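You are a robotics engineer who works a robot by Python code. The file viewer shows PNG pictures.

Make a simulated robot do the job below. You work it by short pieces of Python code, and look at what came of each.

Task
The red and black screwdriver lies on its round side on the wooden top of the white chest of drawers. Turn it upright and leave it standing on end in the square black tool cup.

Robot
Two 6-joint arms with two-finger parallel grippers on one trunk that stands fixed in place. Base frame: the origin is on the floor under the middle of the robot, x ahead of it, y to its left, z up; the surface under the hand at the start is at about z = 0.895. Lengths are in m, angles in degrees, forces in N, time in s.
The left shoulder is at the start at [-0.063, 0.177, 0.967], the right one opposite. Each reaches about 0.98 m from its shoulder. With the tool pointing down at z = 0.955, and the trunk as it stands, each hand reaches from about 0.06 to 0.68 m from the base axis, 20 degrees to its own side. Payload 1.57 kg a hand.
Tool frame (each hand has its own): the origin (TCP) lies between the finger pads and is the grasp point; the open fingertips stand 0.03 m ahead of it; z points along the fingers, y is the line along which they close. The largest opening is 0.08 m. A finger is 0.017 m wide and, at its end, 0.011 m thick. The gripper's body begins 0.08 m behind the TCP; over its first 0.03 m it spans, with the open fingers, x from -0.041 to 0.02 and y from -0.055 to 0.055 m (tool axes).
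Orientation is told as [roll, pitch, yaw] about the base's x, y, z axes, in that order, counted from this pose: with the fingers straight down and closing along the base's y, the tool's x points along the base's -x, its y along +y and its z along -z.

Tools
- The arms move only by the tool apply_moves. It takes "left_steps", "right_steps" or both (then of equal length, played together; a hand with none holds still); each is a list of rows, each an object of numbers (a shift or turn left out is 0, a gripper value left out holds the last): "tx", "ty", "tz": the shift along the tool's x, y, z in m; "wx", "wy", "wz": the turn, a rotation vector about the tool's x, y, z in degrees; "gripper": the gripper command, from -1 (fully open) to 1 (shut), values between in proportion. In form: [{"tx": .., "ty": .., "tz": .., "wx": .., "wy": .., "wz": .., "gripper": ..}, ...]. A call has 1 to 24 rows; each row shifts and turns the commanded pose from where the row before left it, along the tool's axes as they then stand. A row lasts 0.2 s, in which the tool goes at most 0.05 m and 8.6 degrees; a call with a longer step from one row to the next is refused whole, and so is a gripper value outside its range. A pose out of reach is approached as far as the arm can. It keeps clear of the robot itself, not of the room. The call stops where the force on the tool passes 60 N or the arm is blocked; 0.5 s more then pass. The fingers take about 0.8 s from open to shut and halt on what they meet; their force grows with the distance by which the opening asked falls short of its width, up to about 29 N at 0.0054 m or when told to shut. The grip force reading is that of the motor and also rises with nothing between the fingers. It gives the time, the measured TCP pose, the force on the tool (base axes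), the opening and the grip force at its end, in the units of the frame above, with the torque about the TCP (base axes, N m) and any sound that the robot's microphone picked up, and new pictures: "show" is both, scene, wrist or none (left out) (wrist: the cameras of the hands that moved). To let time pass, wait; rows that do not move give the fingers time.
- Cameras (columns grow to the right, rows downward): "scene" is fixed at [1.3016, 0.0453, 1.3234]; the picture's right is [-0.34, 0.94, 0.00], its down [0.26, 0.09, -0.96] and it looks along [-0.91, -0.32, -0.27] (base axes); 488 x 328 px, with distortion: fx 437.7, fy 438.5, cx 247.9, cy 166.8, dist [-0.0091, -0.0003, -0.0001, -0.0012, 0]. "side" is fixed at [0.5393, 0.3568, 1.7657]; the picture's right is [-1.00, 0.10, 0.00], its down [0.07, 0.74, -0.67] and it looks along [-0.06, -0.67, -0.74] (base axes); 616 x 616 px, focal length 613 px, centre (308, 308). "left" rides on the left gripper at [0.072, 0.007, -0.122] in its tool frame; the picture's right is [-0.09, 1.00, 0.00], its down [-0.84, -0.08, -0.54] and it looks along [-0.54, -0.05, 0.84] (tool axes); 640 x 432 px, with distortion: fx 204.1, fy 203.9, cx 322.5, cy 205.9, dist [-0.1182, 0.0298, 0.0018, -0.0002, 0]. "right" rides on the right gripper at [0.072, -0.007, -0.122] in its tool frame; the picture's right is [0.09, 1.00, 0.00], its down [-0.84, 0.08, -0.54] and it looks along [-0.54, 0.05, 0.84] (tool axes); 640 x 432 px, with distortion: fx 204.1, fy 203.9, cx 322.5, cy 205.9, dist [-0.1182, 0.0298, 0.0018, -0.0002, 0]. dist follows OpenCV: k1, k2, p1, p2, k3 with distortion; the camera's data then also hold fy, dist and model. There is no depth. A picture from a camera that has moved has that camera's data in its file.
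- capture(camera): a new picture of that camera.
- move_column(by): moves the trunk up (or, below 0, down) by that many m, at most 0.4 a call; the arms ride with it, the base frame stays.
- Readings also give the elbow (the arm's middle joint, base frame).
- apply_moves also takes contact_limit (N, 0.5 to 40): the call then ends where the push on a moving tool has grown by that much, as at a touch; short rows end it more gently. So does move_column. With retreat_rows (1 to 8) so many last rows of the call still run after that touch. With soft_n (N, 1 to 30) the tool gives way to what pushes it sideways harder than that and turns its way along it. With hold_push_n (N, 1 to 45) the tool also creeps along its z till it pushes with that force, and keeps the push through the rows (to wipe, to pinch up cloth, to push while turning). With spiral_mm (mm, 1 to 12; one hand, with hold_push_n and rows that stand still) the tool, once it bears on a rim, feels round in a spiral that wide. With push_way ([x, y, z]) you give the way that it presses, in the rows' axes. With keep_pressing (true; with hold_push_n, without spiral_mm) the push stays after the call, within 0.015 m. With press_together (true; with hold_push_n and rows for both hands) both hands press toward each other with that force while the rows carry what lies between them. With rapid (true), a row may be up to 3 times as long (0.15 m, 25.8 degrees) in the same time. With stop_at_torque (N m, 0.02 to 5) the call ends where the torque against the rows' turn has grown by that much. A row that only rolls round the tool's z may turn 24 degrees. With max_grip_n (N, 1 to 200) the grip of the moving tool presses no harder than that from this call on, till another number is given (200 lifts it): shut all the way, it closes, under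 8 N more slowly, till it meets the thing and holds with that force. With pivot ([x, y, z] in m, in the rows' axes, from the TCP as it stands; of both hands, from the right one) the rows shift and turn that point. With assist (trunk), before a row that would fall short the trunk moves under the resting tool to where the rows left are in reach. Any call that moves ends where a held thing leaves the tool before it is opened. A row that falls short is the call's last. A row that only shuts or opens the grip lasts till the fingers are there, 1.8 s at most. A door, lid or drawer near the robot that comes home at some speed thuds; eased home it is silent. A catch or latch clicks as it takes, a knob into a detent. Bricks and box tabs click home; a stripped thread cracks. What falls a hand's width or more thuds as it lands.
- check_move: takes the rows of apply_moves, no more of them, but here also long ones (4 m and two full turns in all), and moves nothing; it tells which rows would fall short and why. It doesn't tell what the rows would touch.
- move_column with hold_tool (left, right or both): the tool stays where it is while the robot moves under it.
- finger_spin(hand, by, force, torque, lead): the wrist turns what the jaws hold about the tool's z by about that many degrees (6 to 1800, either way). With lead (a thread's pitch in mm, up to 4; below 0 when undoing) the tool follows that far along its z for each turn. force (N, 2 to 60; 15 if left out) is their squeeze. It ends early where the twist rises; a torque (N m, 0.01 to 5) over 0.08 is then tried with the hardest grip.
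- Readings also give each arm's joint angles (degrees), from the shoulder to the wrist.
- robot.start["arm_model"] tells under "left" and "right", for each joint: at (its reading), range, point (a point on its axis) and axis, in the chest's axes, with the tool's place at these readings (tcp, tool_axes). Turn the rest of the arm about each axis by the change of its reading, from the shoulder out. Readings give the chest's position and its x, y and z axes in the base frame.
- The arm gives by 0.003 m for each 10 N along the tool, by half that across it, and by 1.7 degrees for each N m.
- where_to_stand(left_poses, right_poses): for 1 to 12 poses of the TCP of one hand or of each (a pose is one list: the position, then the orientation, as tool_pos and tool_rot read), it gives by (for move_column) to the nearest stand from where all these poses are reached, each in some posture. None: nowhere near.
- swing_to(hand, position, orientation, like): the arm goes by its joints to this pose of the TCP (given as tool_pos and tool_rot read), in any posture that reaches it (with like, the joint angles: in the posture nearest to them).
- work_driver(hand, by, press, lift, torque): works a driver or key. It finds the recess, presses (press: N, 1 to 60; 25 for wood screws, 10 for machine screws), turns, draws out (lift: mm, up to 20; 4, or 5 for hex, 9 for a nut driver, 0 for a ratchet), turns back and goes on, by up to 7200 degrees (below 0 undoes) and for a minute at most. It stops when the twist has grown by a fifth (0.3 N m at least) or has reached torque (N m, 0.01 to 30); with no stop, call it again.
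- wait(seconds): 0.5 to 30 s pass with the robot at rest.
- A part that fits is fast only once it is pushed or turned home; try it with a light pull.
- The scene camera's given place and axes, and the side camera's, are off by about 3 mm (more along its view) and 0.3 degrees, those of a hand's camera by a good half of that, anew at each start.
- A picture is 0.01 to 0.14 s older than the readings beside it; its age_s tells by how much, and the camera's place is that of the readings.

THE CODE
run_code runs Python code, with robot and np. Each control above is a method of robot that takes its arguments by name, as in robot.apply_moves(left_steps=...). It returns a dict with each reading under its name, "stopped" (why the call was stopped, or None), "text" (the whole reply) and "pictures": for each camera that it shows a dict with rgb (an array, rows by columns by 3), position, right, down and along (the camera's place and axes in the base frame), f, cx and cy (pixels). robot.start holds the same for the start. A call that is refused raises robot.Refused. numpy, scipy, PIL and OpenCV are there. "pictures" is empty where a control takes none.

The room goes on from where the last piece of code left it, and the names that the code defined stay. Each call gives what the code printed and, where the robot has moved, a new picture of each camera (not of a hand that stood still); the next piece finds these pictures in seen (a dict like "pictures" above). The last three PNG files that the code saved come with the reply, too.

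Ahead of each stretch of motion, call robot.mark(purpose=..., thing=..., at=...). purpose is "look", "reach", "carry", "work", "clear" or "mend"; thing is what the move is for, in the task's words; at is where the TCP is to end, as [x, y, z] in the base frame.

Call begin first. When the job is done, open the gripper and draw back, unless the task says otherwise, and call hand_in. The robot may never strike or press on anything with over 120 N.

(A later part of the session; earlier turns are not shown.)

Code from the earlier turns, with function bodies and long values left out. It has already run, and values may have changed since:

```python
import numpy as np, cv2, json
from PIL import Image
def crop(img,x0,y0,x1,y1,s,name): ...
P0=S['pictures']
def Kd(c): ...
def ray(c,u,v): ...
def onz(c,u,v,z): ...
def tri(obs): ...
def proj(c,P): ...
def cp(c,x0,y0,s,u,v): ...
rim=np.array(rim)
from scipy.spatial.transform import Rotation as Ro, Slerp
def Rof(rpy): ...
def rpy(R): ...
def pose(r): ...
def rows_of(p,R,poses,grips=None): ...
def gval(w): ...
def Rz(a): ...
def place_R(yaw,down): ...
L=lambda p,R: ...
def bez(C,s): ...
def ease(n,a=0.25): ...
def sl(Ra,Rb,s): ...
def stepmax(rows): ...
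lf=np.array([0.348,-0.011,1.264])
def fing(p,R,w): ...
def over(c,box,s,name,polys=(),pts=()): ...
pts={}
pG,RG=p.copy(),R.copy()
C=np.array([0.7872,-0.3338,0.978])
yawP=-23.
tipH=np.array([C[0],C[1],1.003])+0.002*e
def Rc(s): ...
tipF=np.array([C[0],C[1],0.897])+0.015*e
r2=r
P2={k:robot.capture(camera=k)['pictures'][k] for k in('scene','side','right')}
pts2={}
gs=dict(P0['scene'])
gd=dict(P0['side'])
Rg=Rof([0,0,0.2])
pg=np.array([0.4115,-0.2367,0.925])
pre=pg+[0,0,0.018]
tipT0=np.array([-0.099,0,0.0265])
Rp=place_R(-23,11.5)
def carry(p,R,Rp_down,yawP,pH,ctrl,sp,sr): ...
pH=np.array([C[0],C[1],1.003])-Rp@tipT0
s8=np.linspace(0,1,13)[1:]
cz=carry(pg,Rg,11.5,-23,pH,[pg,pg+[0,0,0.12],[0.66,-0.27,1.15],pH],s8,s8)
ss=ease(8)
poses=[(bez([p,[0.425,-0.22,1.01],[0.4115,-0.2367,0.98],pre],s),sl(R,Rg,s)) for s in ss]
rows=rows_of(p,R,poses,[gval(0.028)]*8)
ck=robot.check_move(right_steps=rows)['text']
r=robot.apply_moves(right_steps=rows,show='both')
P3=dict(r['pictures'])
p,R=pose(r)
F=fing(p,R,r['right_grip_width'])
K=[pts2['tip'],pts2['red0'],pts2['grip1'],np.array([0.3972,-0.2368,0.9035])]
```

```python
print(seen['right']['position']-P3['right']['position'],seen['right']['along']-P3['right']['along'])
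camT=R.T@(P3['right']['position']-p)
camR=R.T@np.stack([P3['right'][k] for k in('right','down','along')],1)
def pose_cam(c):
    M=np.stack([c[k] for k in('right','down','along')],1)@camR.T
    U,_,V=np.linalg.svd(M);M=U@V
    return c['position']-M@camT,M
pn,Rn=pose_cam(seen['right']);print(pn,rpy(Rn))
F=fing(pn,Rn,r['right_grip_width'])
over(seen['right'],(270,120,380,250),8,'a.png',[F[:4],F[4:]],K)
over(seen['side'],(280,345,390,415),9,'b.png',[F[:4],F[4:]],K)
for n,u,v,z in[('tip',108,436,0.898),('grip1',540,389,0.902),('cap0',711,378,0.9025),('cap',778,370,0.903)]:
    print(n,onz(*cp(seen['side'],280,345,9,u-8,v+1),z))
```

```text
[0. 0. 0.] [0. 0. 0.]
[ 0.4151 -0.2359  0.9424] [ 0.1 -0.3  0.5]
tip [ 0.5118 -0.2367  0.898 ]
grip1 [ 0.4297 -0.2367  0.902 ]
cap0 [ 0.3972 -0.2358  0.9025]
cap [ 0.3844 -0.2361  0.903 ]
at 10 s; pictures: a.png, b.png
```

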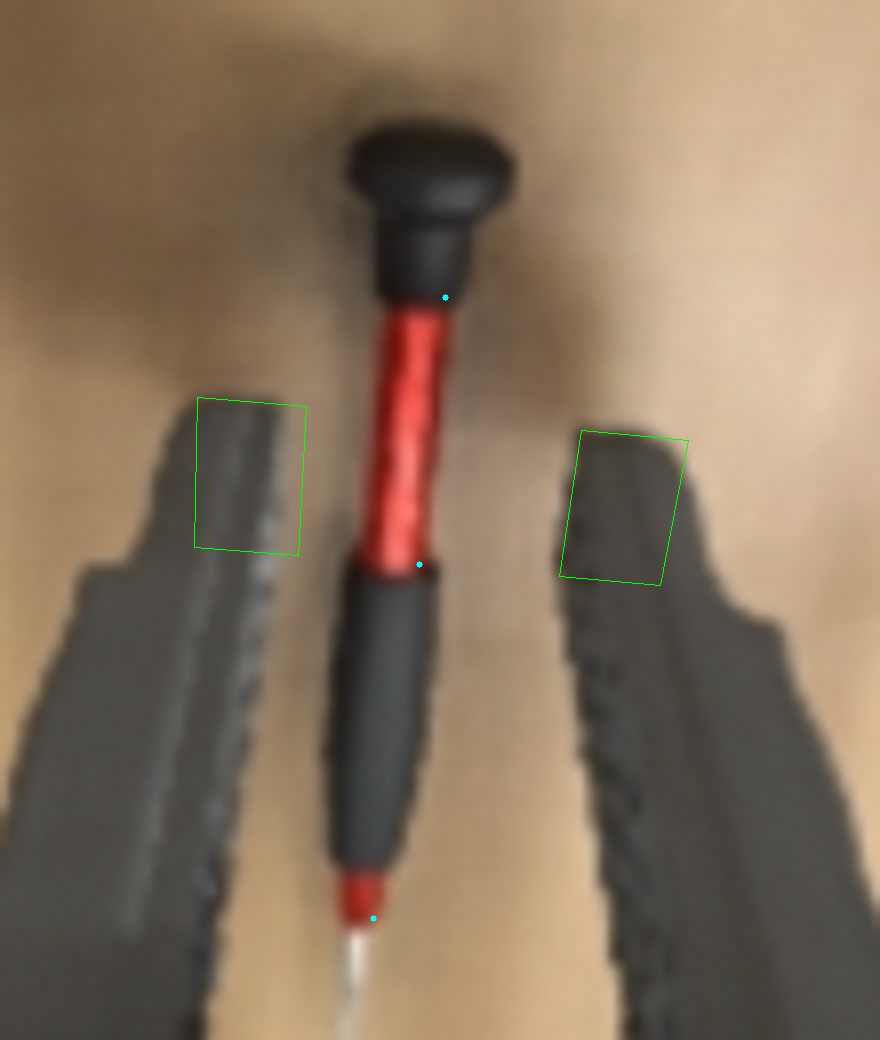

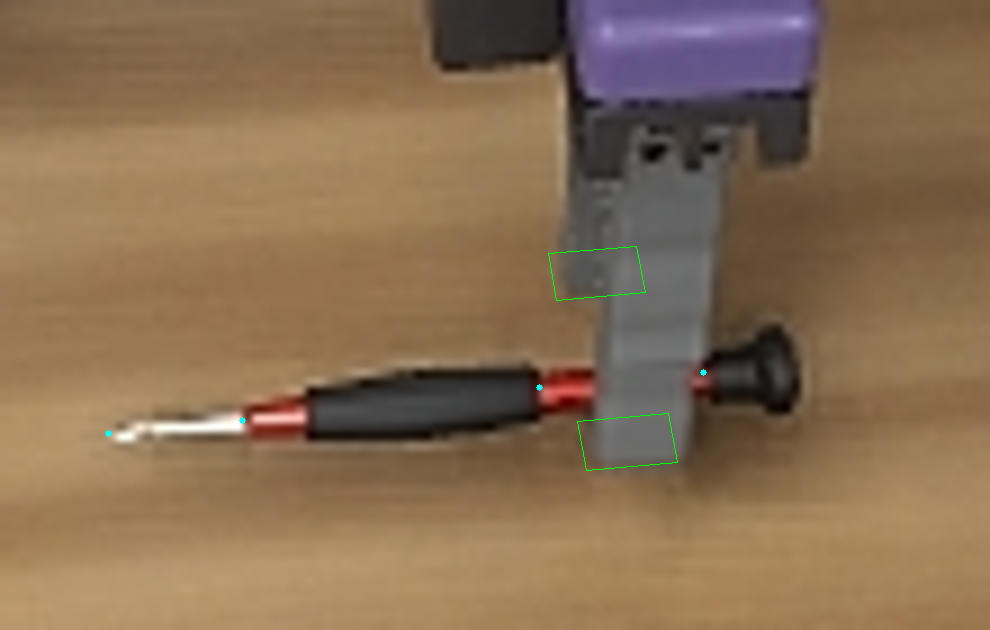

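```python
p,R=pose(r)
dz=[0.005,0.005,0.003,0.002,0.0015,0.001,0.001,0.001,0.001,0.001]
z=np.cumsum(dz)
poses=[(p+np.array([-0.0013,-0.0012,0])*min(1,zz/0.01)-[0,0,zz],sl(R,Rof([0,0,0.3]),min(1,zz/0.01))) for zz in z]
robot.mark(purpose='mend',thing='red and black screwdriver',at=[0.4125,-0.237,0.9245])
r=robot.apply_moves(right_steps=rows_of(p,R,poses,[gval(0.022)]*len(poses)),contact_limit=2.5);print(r['text'])
```

```text
time: 12.3
left_tool_pos: [0.3478, 0.0342, 1.2941]
left_tool_rot: [0.0, 0.0, 0.0]
left_ft_force: [-0.4, 0.6, 0.6]
left_wrist_torque: [-0.03, 0.03, 0.02]
left_grip_width: 0.0798
left_finger_force: 0.1
left_joint angles: [-24.1, 15.3, 0.0, 30.0, -3.8, 81.6, 24.3]
left_elbow: [0.0723, 0.1421, 1.2814]
right_tool_pos: [0.4115, -0.2367, 0.9244]
right_tool_rot: [-0.1, 0.1, 0.1]
right_ft_force: [0.1, -0.3, -0.2]
right_wrist_torque: [0.0, -0.03, -0.01]
right_grip_width: 0.0219
right_finger_force: 0.1
right_joint angles: [7.7, 6.8, 0.0, 106.4, 1.1, 81.0, -7.7]
right_elbow: [0.0317, -0.1819, 1.2988]
right joints allow a turn about the tool's z of: [180.0, -160.0]
trunk travel left (down, up): [-0.251, 0.077]
chest position: [-0.0916, 0.0003, 0.9711]
chest axes: [[0.9872, 0.0, -0.1593], [0.0, 1.0, 0.0], [0.1593, 0.0, 0.9872]]
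stopped in row 9 (right hand): the force on the tool changed by as much as was asked; the commanded pose now lies on the row's line, as far along as the tool got
at 12 s; pictures: scene, right, side
```

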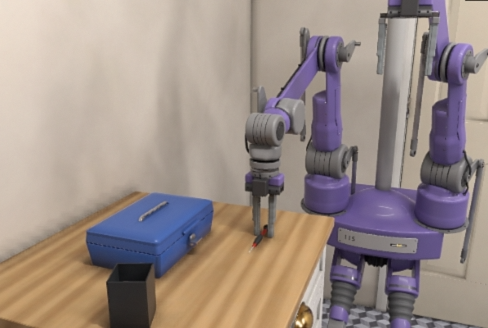

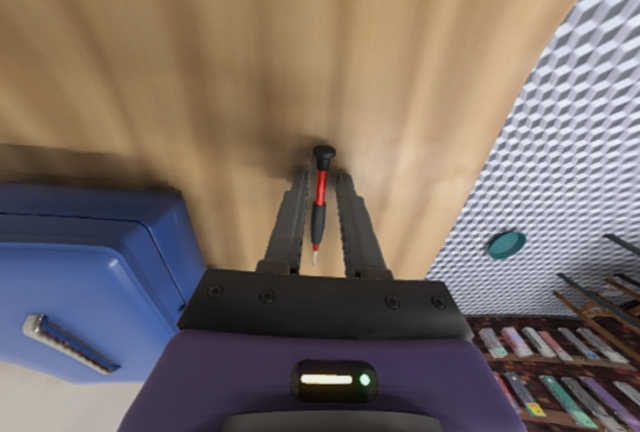

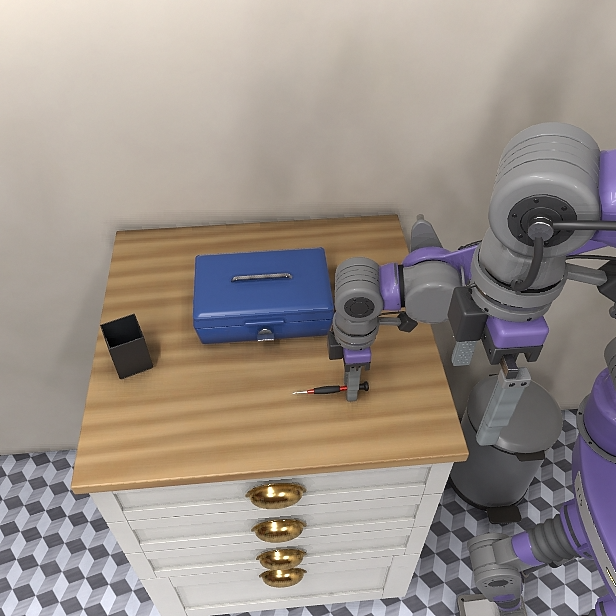

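```python
r=robot.apply_moves(right_steps=[dict(gripper=1)],max_grip_n=12,show='wrist')
print(r['right_tool_pos'],r['right_tool_rot'],r['right_grip_width'],r['right_finger_force'],r['right_ft_force'],r['stopped'])
rG=r;pG,RG=pose(r);wG=r['pictures']['right'];sG=robot.capture(camera='side')['pictures']['side']
if 0.004<r['right_grip_width']<0.011:
    robot.mark(purpose='carry',thing='red and black screwdriver',at=[0.795,-0.337,0.999])
    r=robot.apply_moves(right_steps=[dict(tz=-0.005),dict(tz=-0.009),dict(tz=-0.006)],show='wrist')
    print(r['text'])
    wL=r['pictures']['right']
    a=np.hstack([wG['rgb'][135:280,290:355],wL['rgb'][135:280,290:355]])
    Image.fromarray(a).resize((130*7,145*7),Image.BICUBIC).save('a.png')
```

```text
[0.4116, -0.2366, 0.9244] [-0.1, 0.2, 0.1] 0.0061 21.5 [0.5, 0.5, 1.0] None
time: 14.3
left_tool_pos: [0.3479, 0.0341, 1.2941]
left_tool_rot: [0.0, 0.0, 0.0]
left_ft_force: [-0.2, 0.2, 0.0]
left_wrist_torque: [-0.04, -0.08, 0.03]
left_grip_width: 0.0798
left_finger_force: 0.1
left_joint angles: [-24.1, 15.3, 0.0, 30.0, -3.8, 81.6, 24.3]
left_elbow: [0.0723, 0.1421, 1.2814]
right_tool_pos: [0.4125, -0.2372, 0.945]
right_tool_rot: [-0.1, 0.2, 0.1]
right_ft_force: [0.6, -0.3, 0.1]
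right_wrist_torque: [-0.04, -0.01, 0.0]
right_grip_width: 0.006
right_finger_force: 20.6
right_joint angles: [7.9, 5.5, 0.0, 103.0, 1.2, 81.1, -7.9]
right_elbow: [0.0249, -0.18, 1.2993]
right joints allow a turn about the tool's z of: [180.0, -160.0]
trunk travel left (down, up): [-0.251, 0.077]
chest position: [-0.0916, 0.0003, 0.9712]
chest axes: [[0.9872, 0.0, -0.1594], [0.0, 1.0, 0.0], [0.1594, 0.0, 0.9872]]
at 14 s; pictures: scene, right, side, a.png
```

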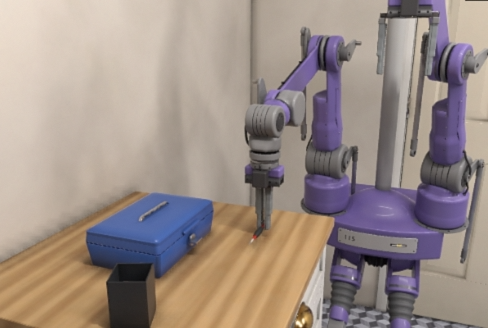

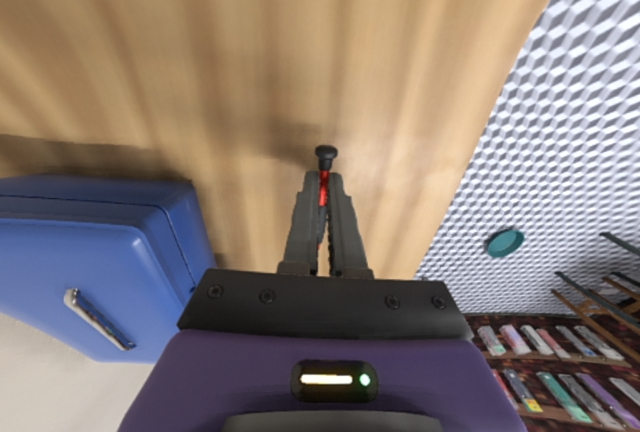

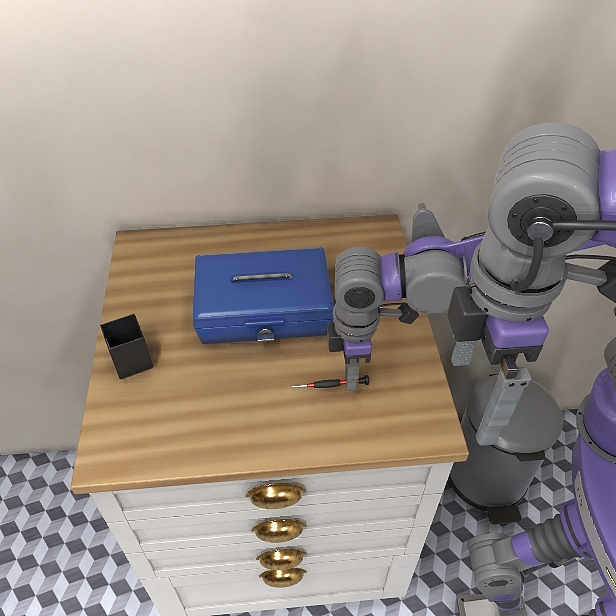

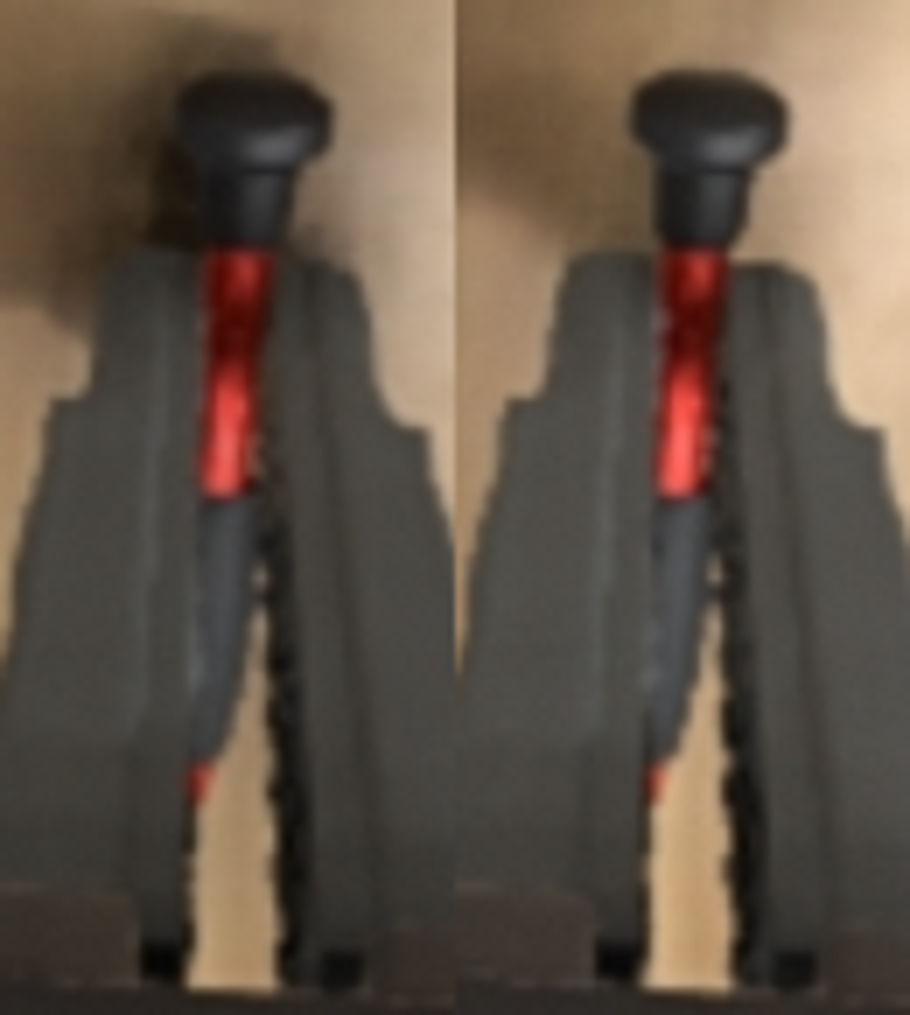

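```python
r=robot.wait(seconds=1.5)
print(r['right_tool_pos'],r['right_tool_rot'],r['right_grip_width'],r['right_finger_force'],r['stopped'])
wW=robot.capture(camera='right')['pictures']['right']
def feats(c):
    im=c['rgb'].astype(float);red=np.clip((im[...,0]-im[...,1]*1.6-10)/40,0,1)
    a=red[160:215,315:335];b=red[235:255,312:324]
    f=lambda m,y0:(round(float((m.sum(1)*np.arange(m.shape[0])).sum()/m.sum()+y0),2),round(float(m.sum()),1))
    g=im.mean(2)[140:158,322:331].mean(1);mid=(g[:3].mean()+g[9:13].mean())/2;i=np.argmax(g<mid)
    return f(a,160),f(b,235),round(140+i-(mid-g[i])/(g[i-1]-g[i]),2)
for c in(wG,wL,wW):print(feats(c))
a=np.hstack([c['rgb'][135:280,300:345] for c in(wG,wL,wW)])
Image.fromarray(a).resize((135*7,145*7),Image.BICUBIC).save('a.png')
```

```text
[0.4124, -0.2371, 0.9446] [-0.1, 0.2, 0.1] 0.006 21.6 None
((187.04, 252.8), (246.27, 4.5), np.float64(144.58))
((187.17, 250.9), (246.24, 0.9), np.float64(144.74))
((187.26, 243.3), (246.33, 0.5), np.float64(144.76))
at 16 s; pictures: scene, side, a.png
```

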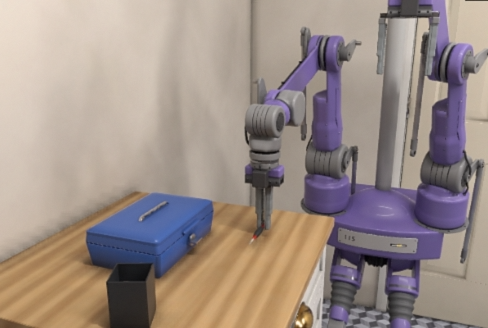

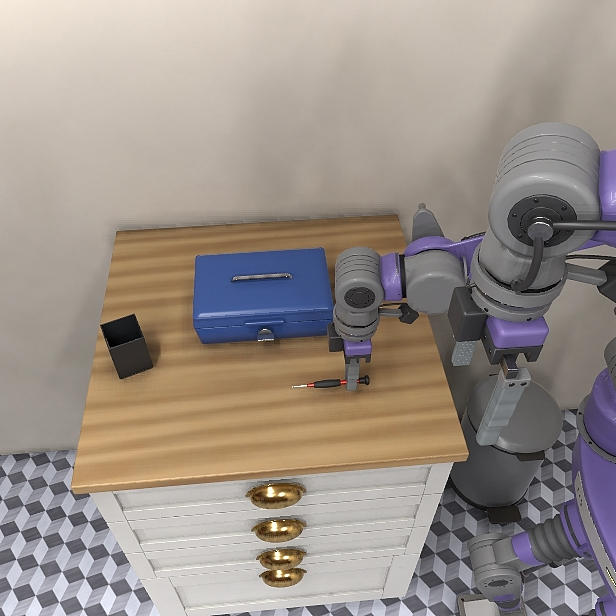

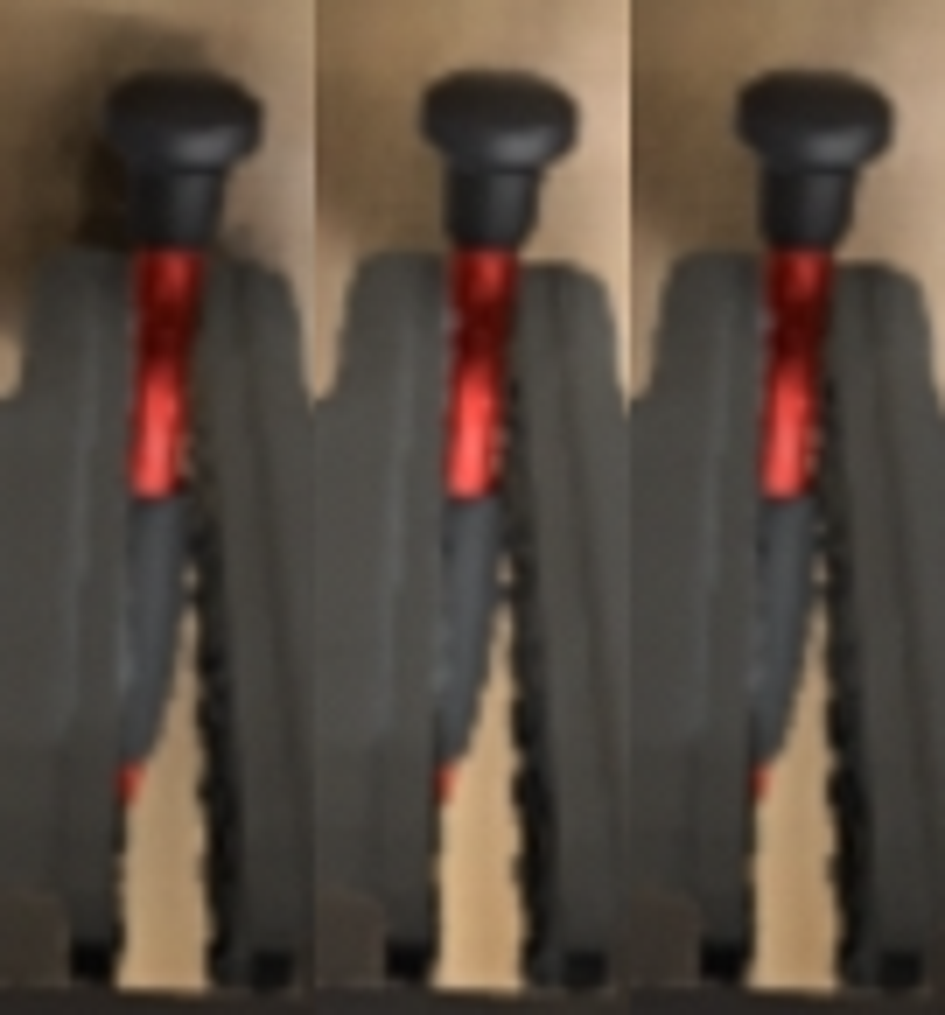

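```python
p,R=pose(r)
tipT=np.array([-0.099,0,0.0258]);capT=np.array([0.028,0,0.0217]);axT=(capT-tipT)/np.linalg.norm(capT-tipT)
downP=-np.degrees(np.arctan2(axT[2],axT[0]))+9.5
Rp=place_R(yawP,downP);print(downP,Rp@axT)
pH=tipH-Rp@tipT
vr=np.array([0.3,0.7]+[1]*19+[0.9,0.6,0.25]);sr=np.cumsum(vr)/vr.sum()
vp=np.array([0.4,0.8]+[1]*16+[0.95,0.85,0.7,0.55,0.4,0.2]);sp=np.cumsum(vp)/vp.sum()
poses=carry(p,R,downP,yawP,pH,[p,p+[0.03,0,0.09],[0.67,-0.27,1.14],pH],sp,sr)
rowsC=rows_of(p,R,poses);print(stepmax(rowsC))
body=np.array([[x,y,z] for x in(-.045,.025) for y in(-.06,.06) for z in(-.08,-.13)]+[[.095,y,-.122] for y in(-.03,.02)]+[list(tipT),[0,0,.03]])
def dbox(P,lo,hi): return np.linalg.norm(np.maximum(0,np.maximum(np.array(lo)-P,P-np.array(hi))),axis=1).min()
for q,Q in poses:
    B=q+body@Q.T
    print(q,'tip',q+Q@tipT,'box %.3f cup %.3f'%(dbox(B,[.42,-.52,.89],[.675,-.34,.985]),dbox(B,[.748,-.373,.89],[.826,-.295,.98])),'left %.2f'%np.linalg.norm(q-0.22*Q[:,2]-lf))
ck=robot.check_move(right_steps=rowsC)['text'];print(ck)
```

```text
11.34906406771241 [ 0.1519 -0.0645  0.9863]
(np.float64(0.024197561860650342), np.float64(8.766141542280732))
[ 0.4143 -0.2371  0.9498] tip [ 0.5137 -0.2333  0.9255] box 0.064 cup 0.242 left 0.25
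[ 0.4195 -0.2374  0.9603] tip [ 0.519  -0.2249  0.9403] box 0.071 cup 0.239 left 0.25
[ 0.4281 -0.2382  0.9734] tip [ 0.5264 -0.2135  0.9594] box 0.078 cup 0.236 left 0.24
[ 0.4391 -0.2394  0.9866] tip [ 0.5342 -0.203   0.9778] box 0.089 cup 0.233 left 0.24
[ 0.452  -0.2411  0.9996] tip [ 0.5425 -0.1935  0.995 ] box 0.098 cup 0.230 left 0.24
[ 0.4669 -0.2432  1.0124] tip [ 0.5511 -0.1852  1.0106] box 0.096 cup 0.227 left 0.24
[ 0.4834 -0.2457  1.0249] tip [ 0.5603 -0.1783  1.0243] box 0.094 cup 0.225 left 0.23
[ 0.5013 -0.2487  1.0369] tip [ 0.5702 -0.173   1.0359] box 0.093 cup 0.223 left 0.24
[ 0.5205 -0.2522  1.0485] tip [ 0.5807 -0.1695  1.045 ] box 0.093 cup 0.219 left 0.24
[ 0.5408 -0.256   1.0594] tip [ 0.5922 -0.1679  1.0517] box 0.095 cup 0.202 left 0.24
[ 0.5618 -0.2603  1.0695] tip [ 0.6047 -0.1684  1.0559] box 0.097 cup 0.184 left 0.24
[ 0.5835 -0.265   1.0788] tip [ 0.6182 -0.1711  1.0578] box 0.100 cup 0.166 left 0.25
[ 0.6056 -0.2702  1.0872] tip [ 0.6329 -0.1762  1.0574] box 0.104 cup 0.151 left 0.25
[ 0.6279 -0.2758  1.0946] tip [ 0.6488 -0.1837  1.055 ] box 0.107 cup 0.137 left 0.26
[ 0.6503 -0.2818  1.1007] tip [ 0.6657 -0.1937  1.051 ] box 0.110 cup 0.127 left 0.27
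[ 0.6724 -0.2882  1.1057] tip [ 0.6836 -0.2062  1.0455] box 0.114 cup 0.120 left 0.28
[ 0.6941 -0.295   1.1093] tip [ 0.7022 -0.2211  1.039 ] box 0.123 cup 0.105 left 0.29
[ 0.7152 -0.3023  1.1114] tip [ 0.7212 -0.2384  1.0318] box 0.114 cup 0.081 left 0.30
[ 0.7345 -0.3096  1.112 ] tip [ 0.7394 -0.2573  1.0242] box 0.104 cup 0.059 left 0.31
[ 0.751  -0.3164  1.1112] tip [ 0.7555 -0.2773  1.0168] box 0.097 cup 0.041 left 0.32
[ 0.7639 -0.3223  1.1097] tip [ 0.7686 -0.2975  1.0105] box 0.094 cup 0.030 left 0.33
[ 0.7736 -0.327   1.1078] tip [ 0.7786 -0.316   1.0062] box 0.092 cup 0.026 left 0.34
[ 0.7804 -0.3305  1.1061] tip [ 0.7857 -0.3289  1.0039] box 0.092 cup 0.024 left 0.35
[ 0.7837 -0.3323  1.1051] tip [ 0.789  -0.3346  1.003 ] box 0.092 cup 0.023 left 0.35
every row is in reach
at 16 s; pictures: scene, side
```

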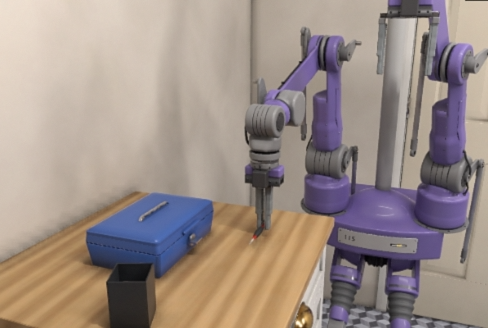

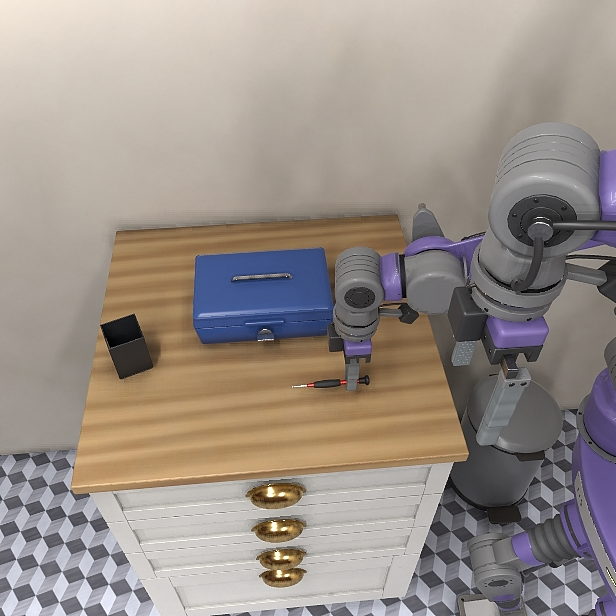

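```python
sf=np.linspace(0,1,201)
Qs=[Q for _,Q in carry(p,R,downP,yawP,pH,[p,pH],sf,sf)]
arc=np.r_[0,np.cumsum([Ro.from_matrix(a.T@b).magnitude() for a,b in zip(Qs[:-1],Qs[1:])])]
vr=np.array([0.35,0.75]+[1]*19+[0.95,0.65,0.3]);sr=np.interp(np.cumsum(vr)/vr.sum(),arc/arc[-1],sf)
poses=carry(p,R,downP,yawP,pH,[p,p+[0.03,0,0.09],[0.67,-0.27,1.14],pH],sp,sr)
rowsC=rows_of(p,R,poses);print(stepmax(rowsC))
if stepmax(rowsC)[1]<8.59:
    robot.mark(purpose='carry',thing='red and black screwdriver',at=[float(x) for x in tipF-Rp@tipT])
    r=robot.apply_moves(right_steps=rowsC);print(r['text'],pH,rpy(Rp))
```

```text
(np.float64(0.024191033462834945), np.float64(8.27429425429142))
time: 21.0
left_tool_pos: [0.3481, 0.0342, 1.294]
left_tool_rot: [0.0, 0.0, 0.0]
left_ft_force: [0.2, -0.1, -0.5]
left_wrist_torque: [0.02, 0.02, -0.01]
left_grip_width: 0.0798
left_finger_force: 0.0
left_joint angles: [-24.1, 15.3, 0.0, 30.0, -3.8, 81.6, 24.3]
left_elbow: [0.0723, 0.1421, 1.2814]
right_tool_pos: [0.7848, -0.3331, 1.1038]
right_tool_rot: [-1.1, 78.5, 156.0]
right_ft_force: [0.6, 0.8, 0.2]
right_wrist_torque: [0.0, 0.03, -0.03]
right_grip_width: 0.006
right_finger_force: 21.0
right_joint angles: [6.8, 35.5, 0.0, 89.6, -79.1, 16.0, -96.7]
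right_elbow: [0.1771, -0.2009, 1.2141]
right joints allow a turn about the tool's z of: [270.0, -70.0]
trunk travel left (down, up): [-0.251, 0.077]
chest position: [-0.0914, 0.0003, 0.9712]
chest axes: [[0.9872, 0.0, -0.1596], [0.0, 1.0, 0.0], [0.1596, 0.0, 0.9872]] [ 0.7837 -0.3323  1.1051] [  0.      78.6509 157.    ]
at 21 s; pictures: scene, right, side
```

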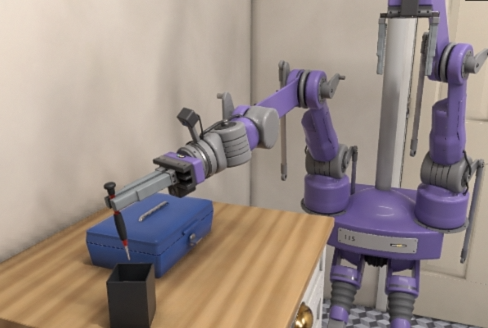

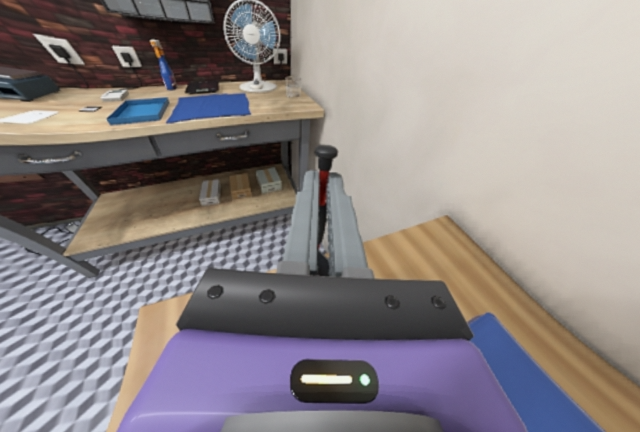

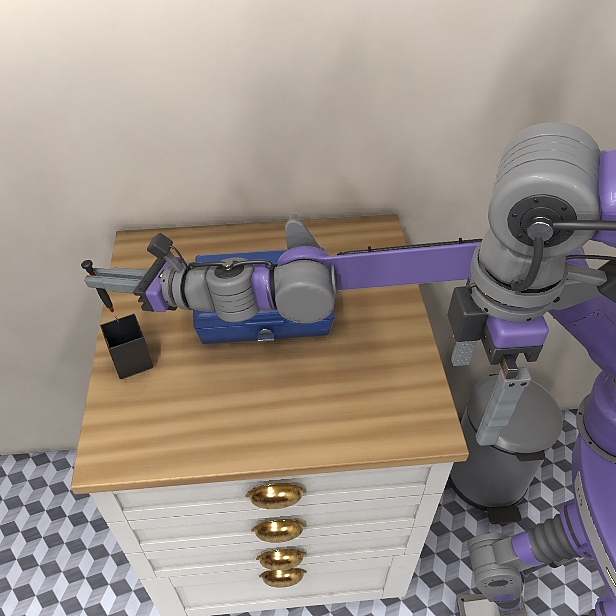

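```python
P4=dict(seen);p,R=pose(r)
K=[p+R@tipT,p+R@capT]
F=fing(p,R,0.006)
over(P4['side'],(65,245,175,385),7,'a.png',[rim,F[:4],F[4:]],K)
over(P4['scene'],(85,170,175,300),8,'b.png',[rim,F[:4],F[4:]],K)
print(K,feats(P4['right']))
a=np.hstack([c['rgb'][135:280,300:345] for c in(wG,P4['right'])])
Image.fromarray(a).resize((90*7,145*7),Image.BICUBIC).save('c.png')
```

```text
code19:8: RuntimeWarning: invalid value encountered in scalar divide
  f=lambda m,y0:(round(float((m.sum(1)*np.arange(m.shape[0])).sum()/m.sum()+y0),2),round(float(m.sum()),1))
[array([ 0.7901, -0.3349,  1.0016]), array([ 0.8095, -0.3436,  1.1269])] ((185.94, 158.1), (nan, 0.0), np.float64(144.61))
at 21 s; pictures: a.png, b.png, c.png
```

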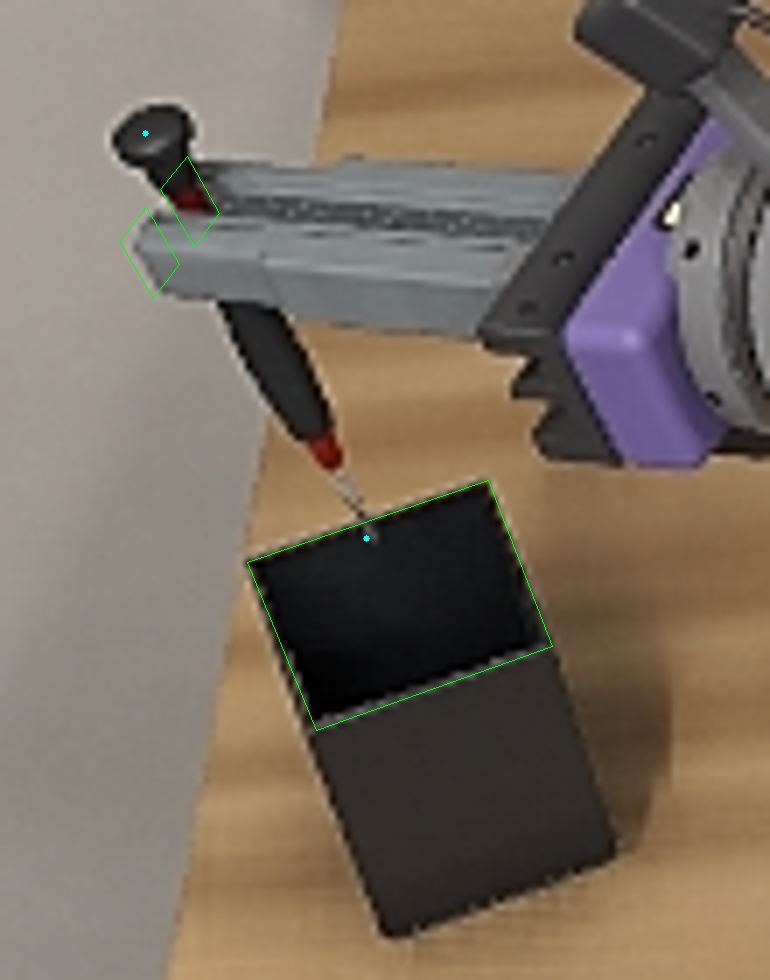

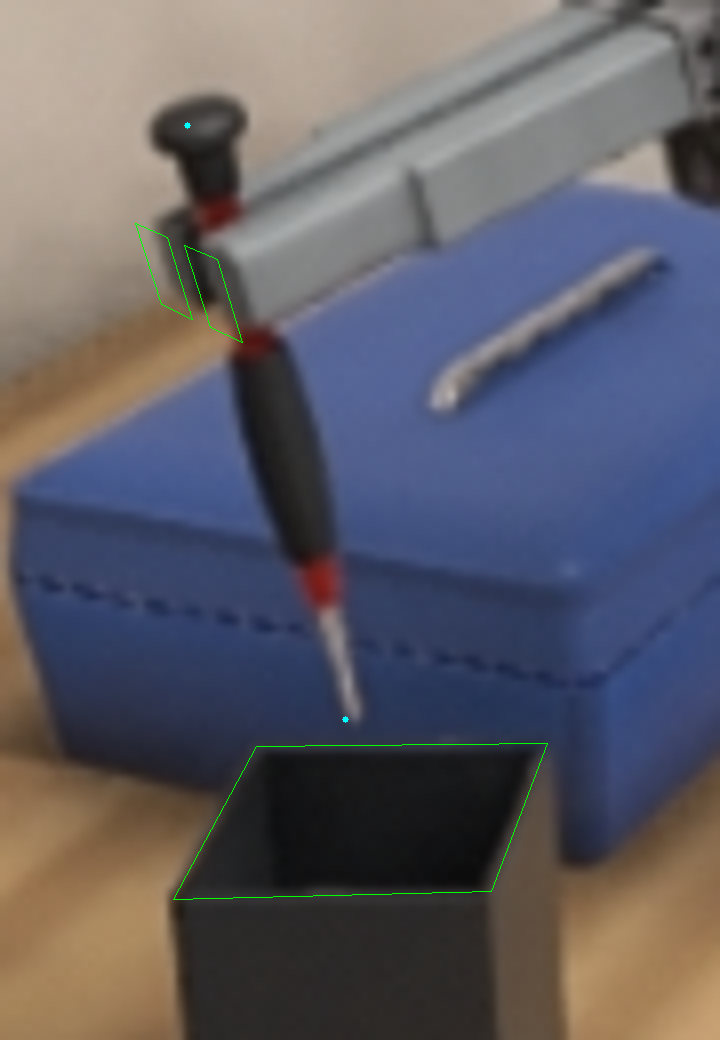

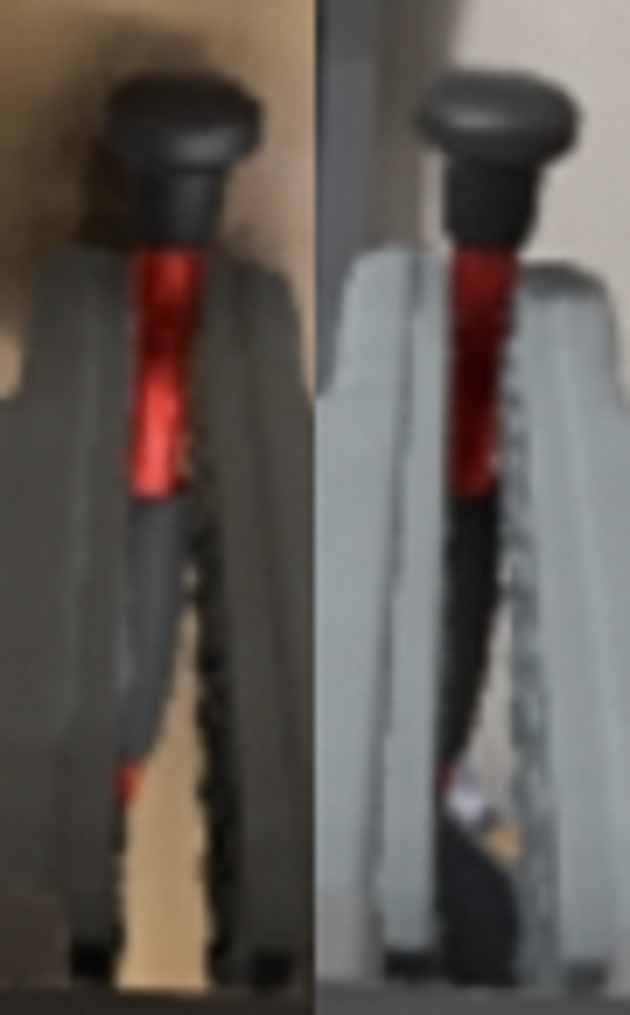

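```python
tip,e1=tri([cp(P4['side'],65,245,7,374,543),cp(P4['scene'],85,170,8,357,722)])
cap,e2=tri([cp(P4['side'],65,245,7,153,136),cp(P4['scene'],85,170,8,199,126)])
ax=(cap-tip)/np.linalg.norm(cap-tip)
print(tip,e1,cap,e2,ax,np.degrees(np.arccos(ax[2])),np.degrees(np.arctan2(ax[1],ax[0])))
Cc=rim.mean(0);u1=(rim[0]-rim[1]+rim[3]-rim[2]);u1[2]=0;u1/=np.linalg.norm(u1);u2=np.array([u1[1],-u1[0],0])
ed=(u1+u2)/np.sqrt(2);print(Cc,np.degrees(np.arctan2(ed[1],ed[0])))
tipF=np.array([Cc[0],Cc[1],0.897])+0.0135*ed
prof=[(0,.001),(.025,.0025),(.036,.0045),(.06,.0064),(.075,.0058),(.082,.005),(.083,.0037)]
for s,rad in prof:
    q=tipF+s*ax-Cc;print(s,round(q[2],4),'wall gaps',round(0.027-q@u1-rad,4),round(0.027-q@u2-rad,4))
D=tipF-tip;print(D,p+D,'finger low',(F+D)[:,2].min())
```

```text
[ 0.7882 -0.3338  1.0005] [0.0004, 0.0004] [ 0.8076 -0.3426  1.1264] [0.0002, 0.0002] [ 0.1517 -0.0689  0.986 ] 9.592395520090612 -24.434743466552014
[ 0.7868 -0.3338  0.9791] -23.88505607757044
0 -0.0821 wall gaps 0.0165 0.0165
0.025 -0.0575 wall gaps 0.012 0.012
0.036 -0.0466 wall gaps 0.0088 0.0087
0.06 -0.023 wall gaps 0.0041 0.0039
0.075 -0.0082 wall gaps 0.0029 0.0027
0.082 -0.0013 wall gaps 0.0029 0.0027
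0.083 -0.0003 wall gaps 0.0041 0.0039
[ 0.0109 -0.0054 -0.1035] [ 0.7957 -0.3385  1.0003] finger low 0.9859530732230344
at 21 s; pictures: none, as the robot has not moved
```

```python
dz=[0.005]*17+[0.005,0.005,0.004,0.003,0.002,0.002,0.0015]
z=np.cumsum(dz);print(z[-1])
poses=[(p+np.array([D[0],D[1],0])*min(1,zz/0.097)-[0,0,zz],R) for zz in z]
robot.mark(purpose='carry',thing='red and black screwdriver',at=[float(x) for x in p+D])
r=robot.apply_moves(right_steps=rows_of(p,R,poses),contact_limit=2.5);print(r['text'])
```

```text
0.10750000000000003
time: 26.4
left_tool_pos: [0.3478, 0.0342, 1.2941]
left_tool_rot: [0.0, 0.0, 0.0]
left_ft_force: [-0.7, 0.2, 0.3]
left_wrist_torque: [0.02, -0.05, -0.01]
left_grip_width: 0.0798
left_finger_force: 0.1
left_joint angles: [-24.1, 15.3, 0.0, 30.0, -3.8, 81.6, 24.3]
left_elbow: [0.0723, 0.1421, 1.2814]
right_tool_pos: [0.7935, -0.3386, 0.9995]
right_tool_rot: [-1.6, 78.5, 155.5]
right_ft_force: [-0.6, -0.7, -0.3]
right_wrist_torque: [-0.01, 0.03, 0.04]
right_grip_width: 0.006
right_finger_force: 20.9
right_joint angles: [7.0, 42.9, 0.0, 103.0, -78.9, 15.7, -96.8]
right_elbow: [0.2036, -0.2041, 1.1779]
right joints allow a turn about the tool's z of: [270.0, -70.0]
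trunk travel left (down, up): [-0.251, 0.077]
chest position: [-0.0917, 0.0003, 0.9711]
chest axes: [[0.9872, 0.0, -0.1593], [0.0, 1.0, 0.0], [0.1593, 0.0, 0.9872]]
stopped in row 24 (right hand): the force on the tool changed by as much as was asked; the commanded pose now lies on the row's line, as far along as the tool got
at 26 s; pictures: scene, right, side
```

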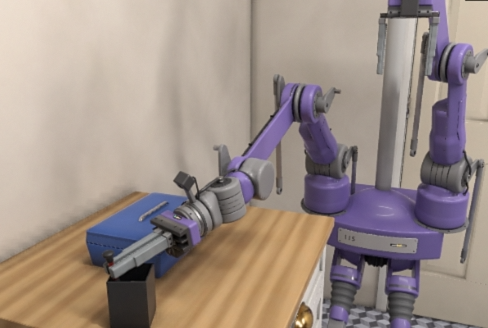

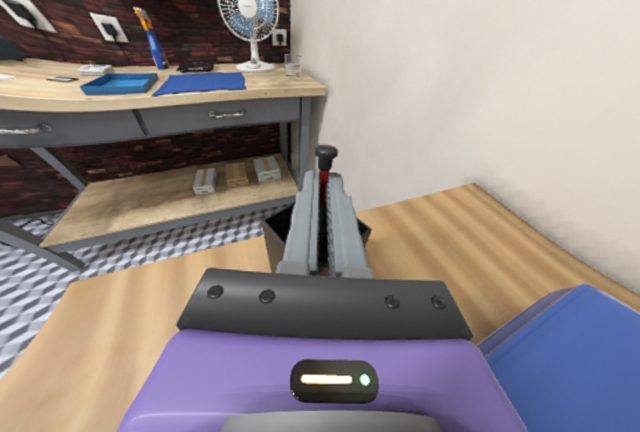

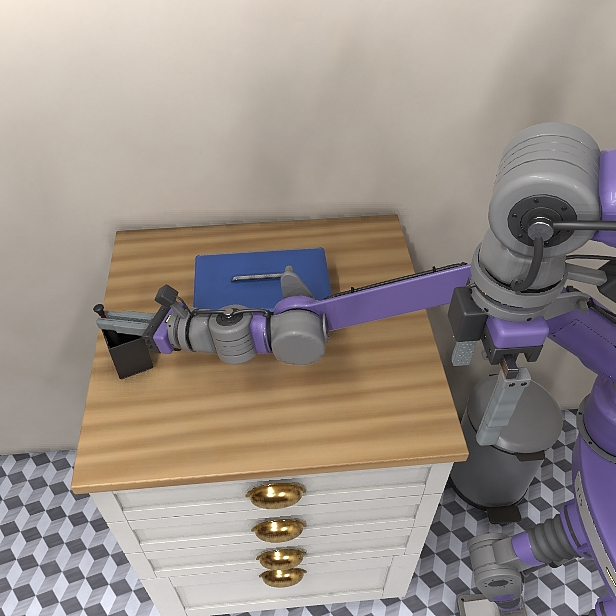

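```python
P5=dict(seen);p,R=pose(r)
over(P5['side'],(80,290,180,390),9,'a.png',[rim])
over(P5['scene'],(85,235,175,325),10,'b.png',[rim])
crop(P5['right']['rgb'],250,135,390,280,6,'c.png')
print(p+R@tipT, fing(p,R,0.006)[:,2].min())
```

```text
[ 0.7988 -0.3402  0.8973] 0.985114000382849
at 26 s; pictures: a.png, b.png, c.png
```

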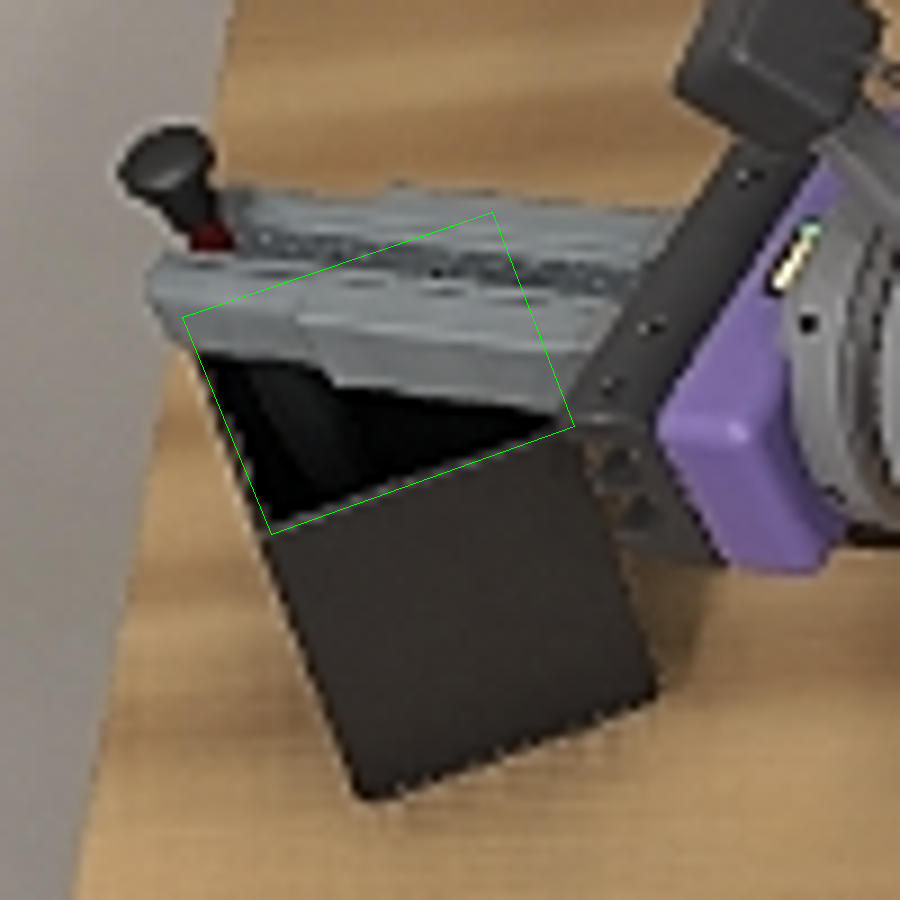

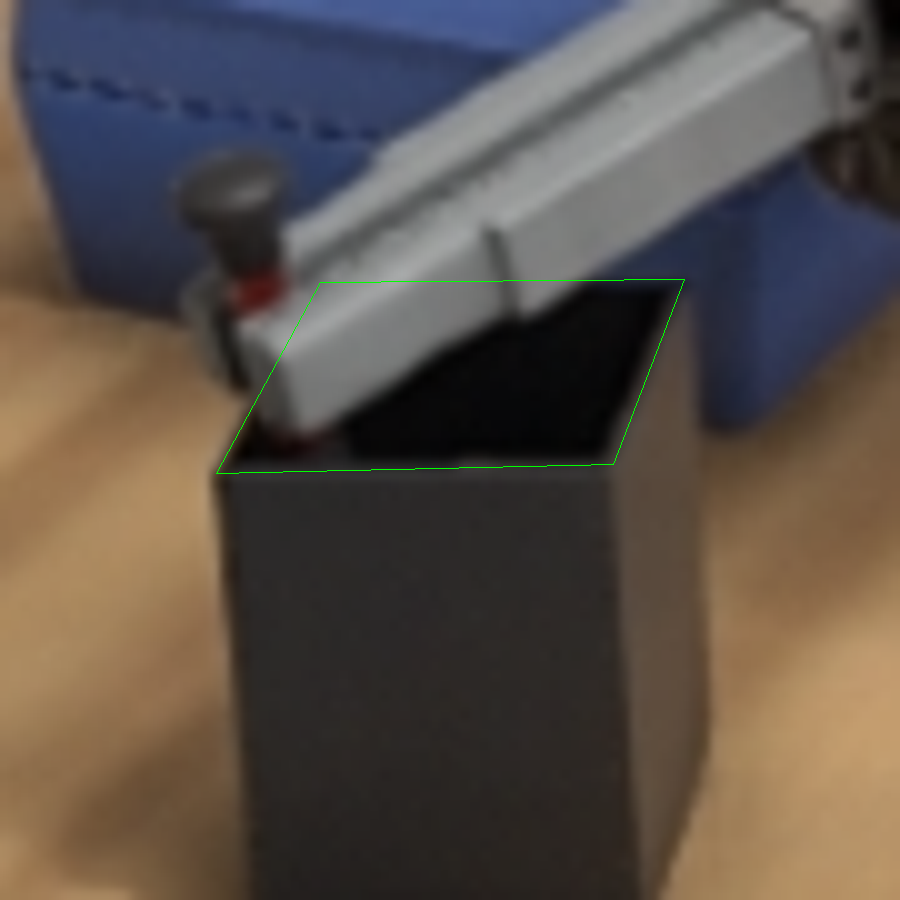

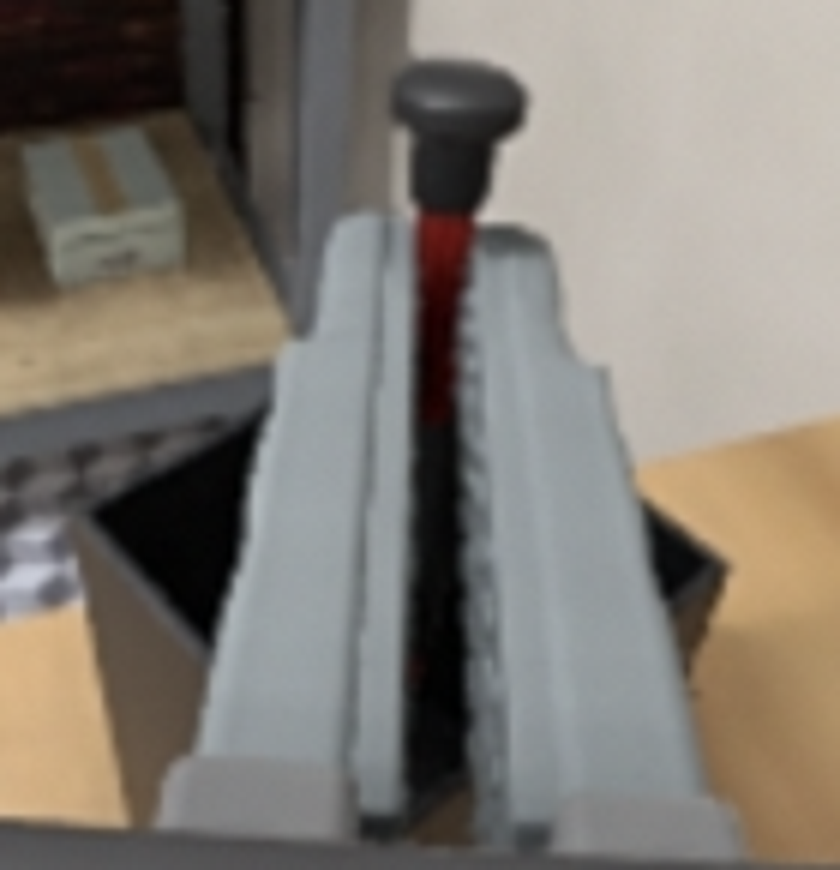

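```python
pe=p-0.11*R[:,2]+[0,0,0.045]
ss=ease(7,0.35)
poses=[(p,R)]*4+[(bez([p,p-0.05*R[:,2],pe],s),R) for s in ss]
gr=[gval(w) for w in(0.011,0.016,0.024,0.03,0.036,0.045,0.058,0.07,0.08,0.08,0.08)]
robot.mark(purpose='clear',thing='red and black screwdriver',at=[float(x) for x in pe])
r=robot.apply_moves(right_steps=rows_of(p,R,poses,gr));print(r['text'])
P6={k:robot.capture(camera=k)['pictures'][k] for k in('scene','side','right')}
over(P6['side'],(80,290,180,390),9,'a.png',[rim])
over(P6['scene'],(85,235,175,325),10,'b.png',[rim])
crop(P6['right']['rgb'],250,135,390,280,6,'c.png')
```

```text
time: 29.3
left_tool_pos: [0.3479, 0.0341, 1.294]
left_tool_rot: [0.0, 0.0, 0.0]
left_ft_force: [0.7, -0.7, 0.2]
left_wrist_torque: [0.02, 0.02, -0.01]
left_grip_width: 0.0798
left_finger_force: 0.0
left_joint angles: [-24.1, 15.3, 0.0, 30.0, -3.8, 81.6, 24.3]
left_elbow: [0.0723, 0.1421, 1.2814]
right_tool_pos: [0.6931, -0.2988, 1.0647]
right_tool_rot: [-1.5, 78.6, 155.6]
right_ft_force: [1.2, 0.5, 0.5]
right_wrist_torque: [-0.03, 0.01, 0.02]
right_grip_width: 0.0796
right_finger_force: 0.1
right_joint angles: [4.1, 21.4, 0.0, 106.4, -80.7, 18.6, -95.0]
right_elbow: [0.112, -0.1879, 1.2615]
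right joints allow a turn about the tool's z of: [260.0, -70.0]
trunk travel left (down, up): [-0.251, 0.077]
chest position: [-0.0916, 0.0003, 0.9711]
chest axes: [[0.9872, 0.0, -0.1594], [0.0, 1.0, 0.0], [0.1594, 0.0, 0.9872]]
at 29 s; pictures: scene, right, side, a.png, b.png, c.png
```

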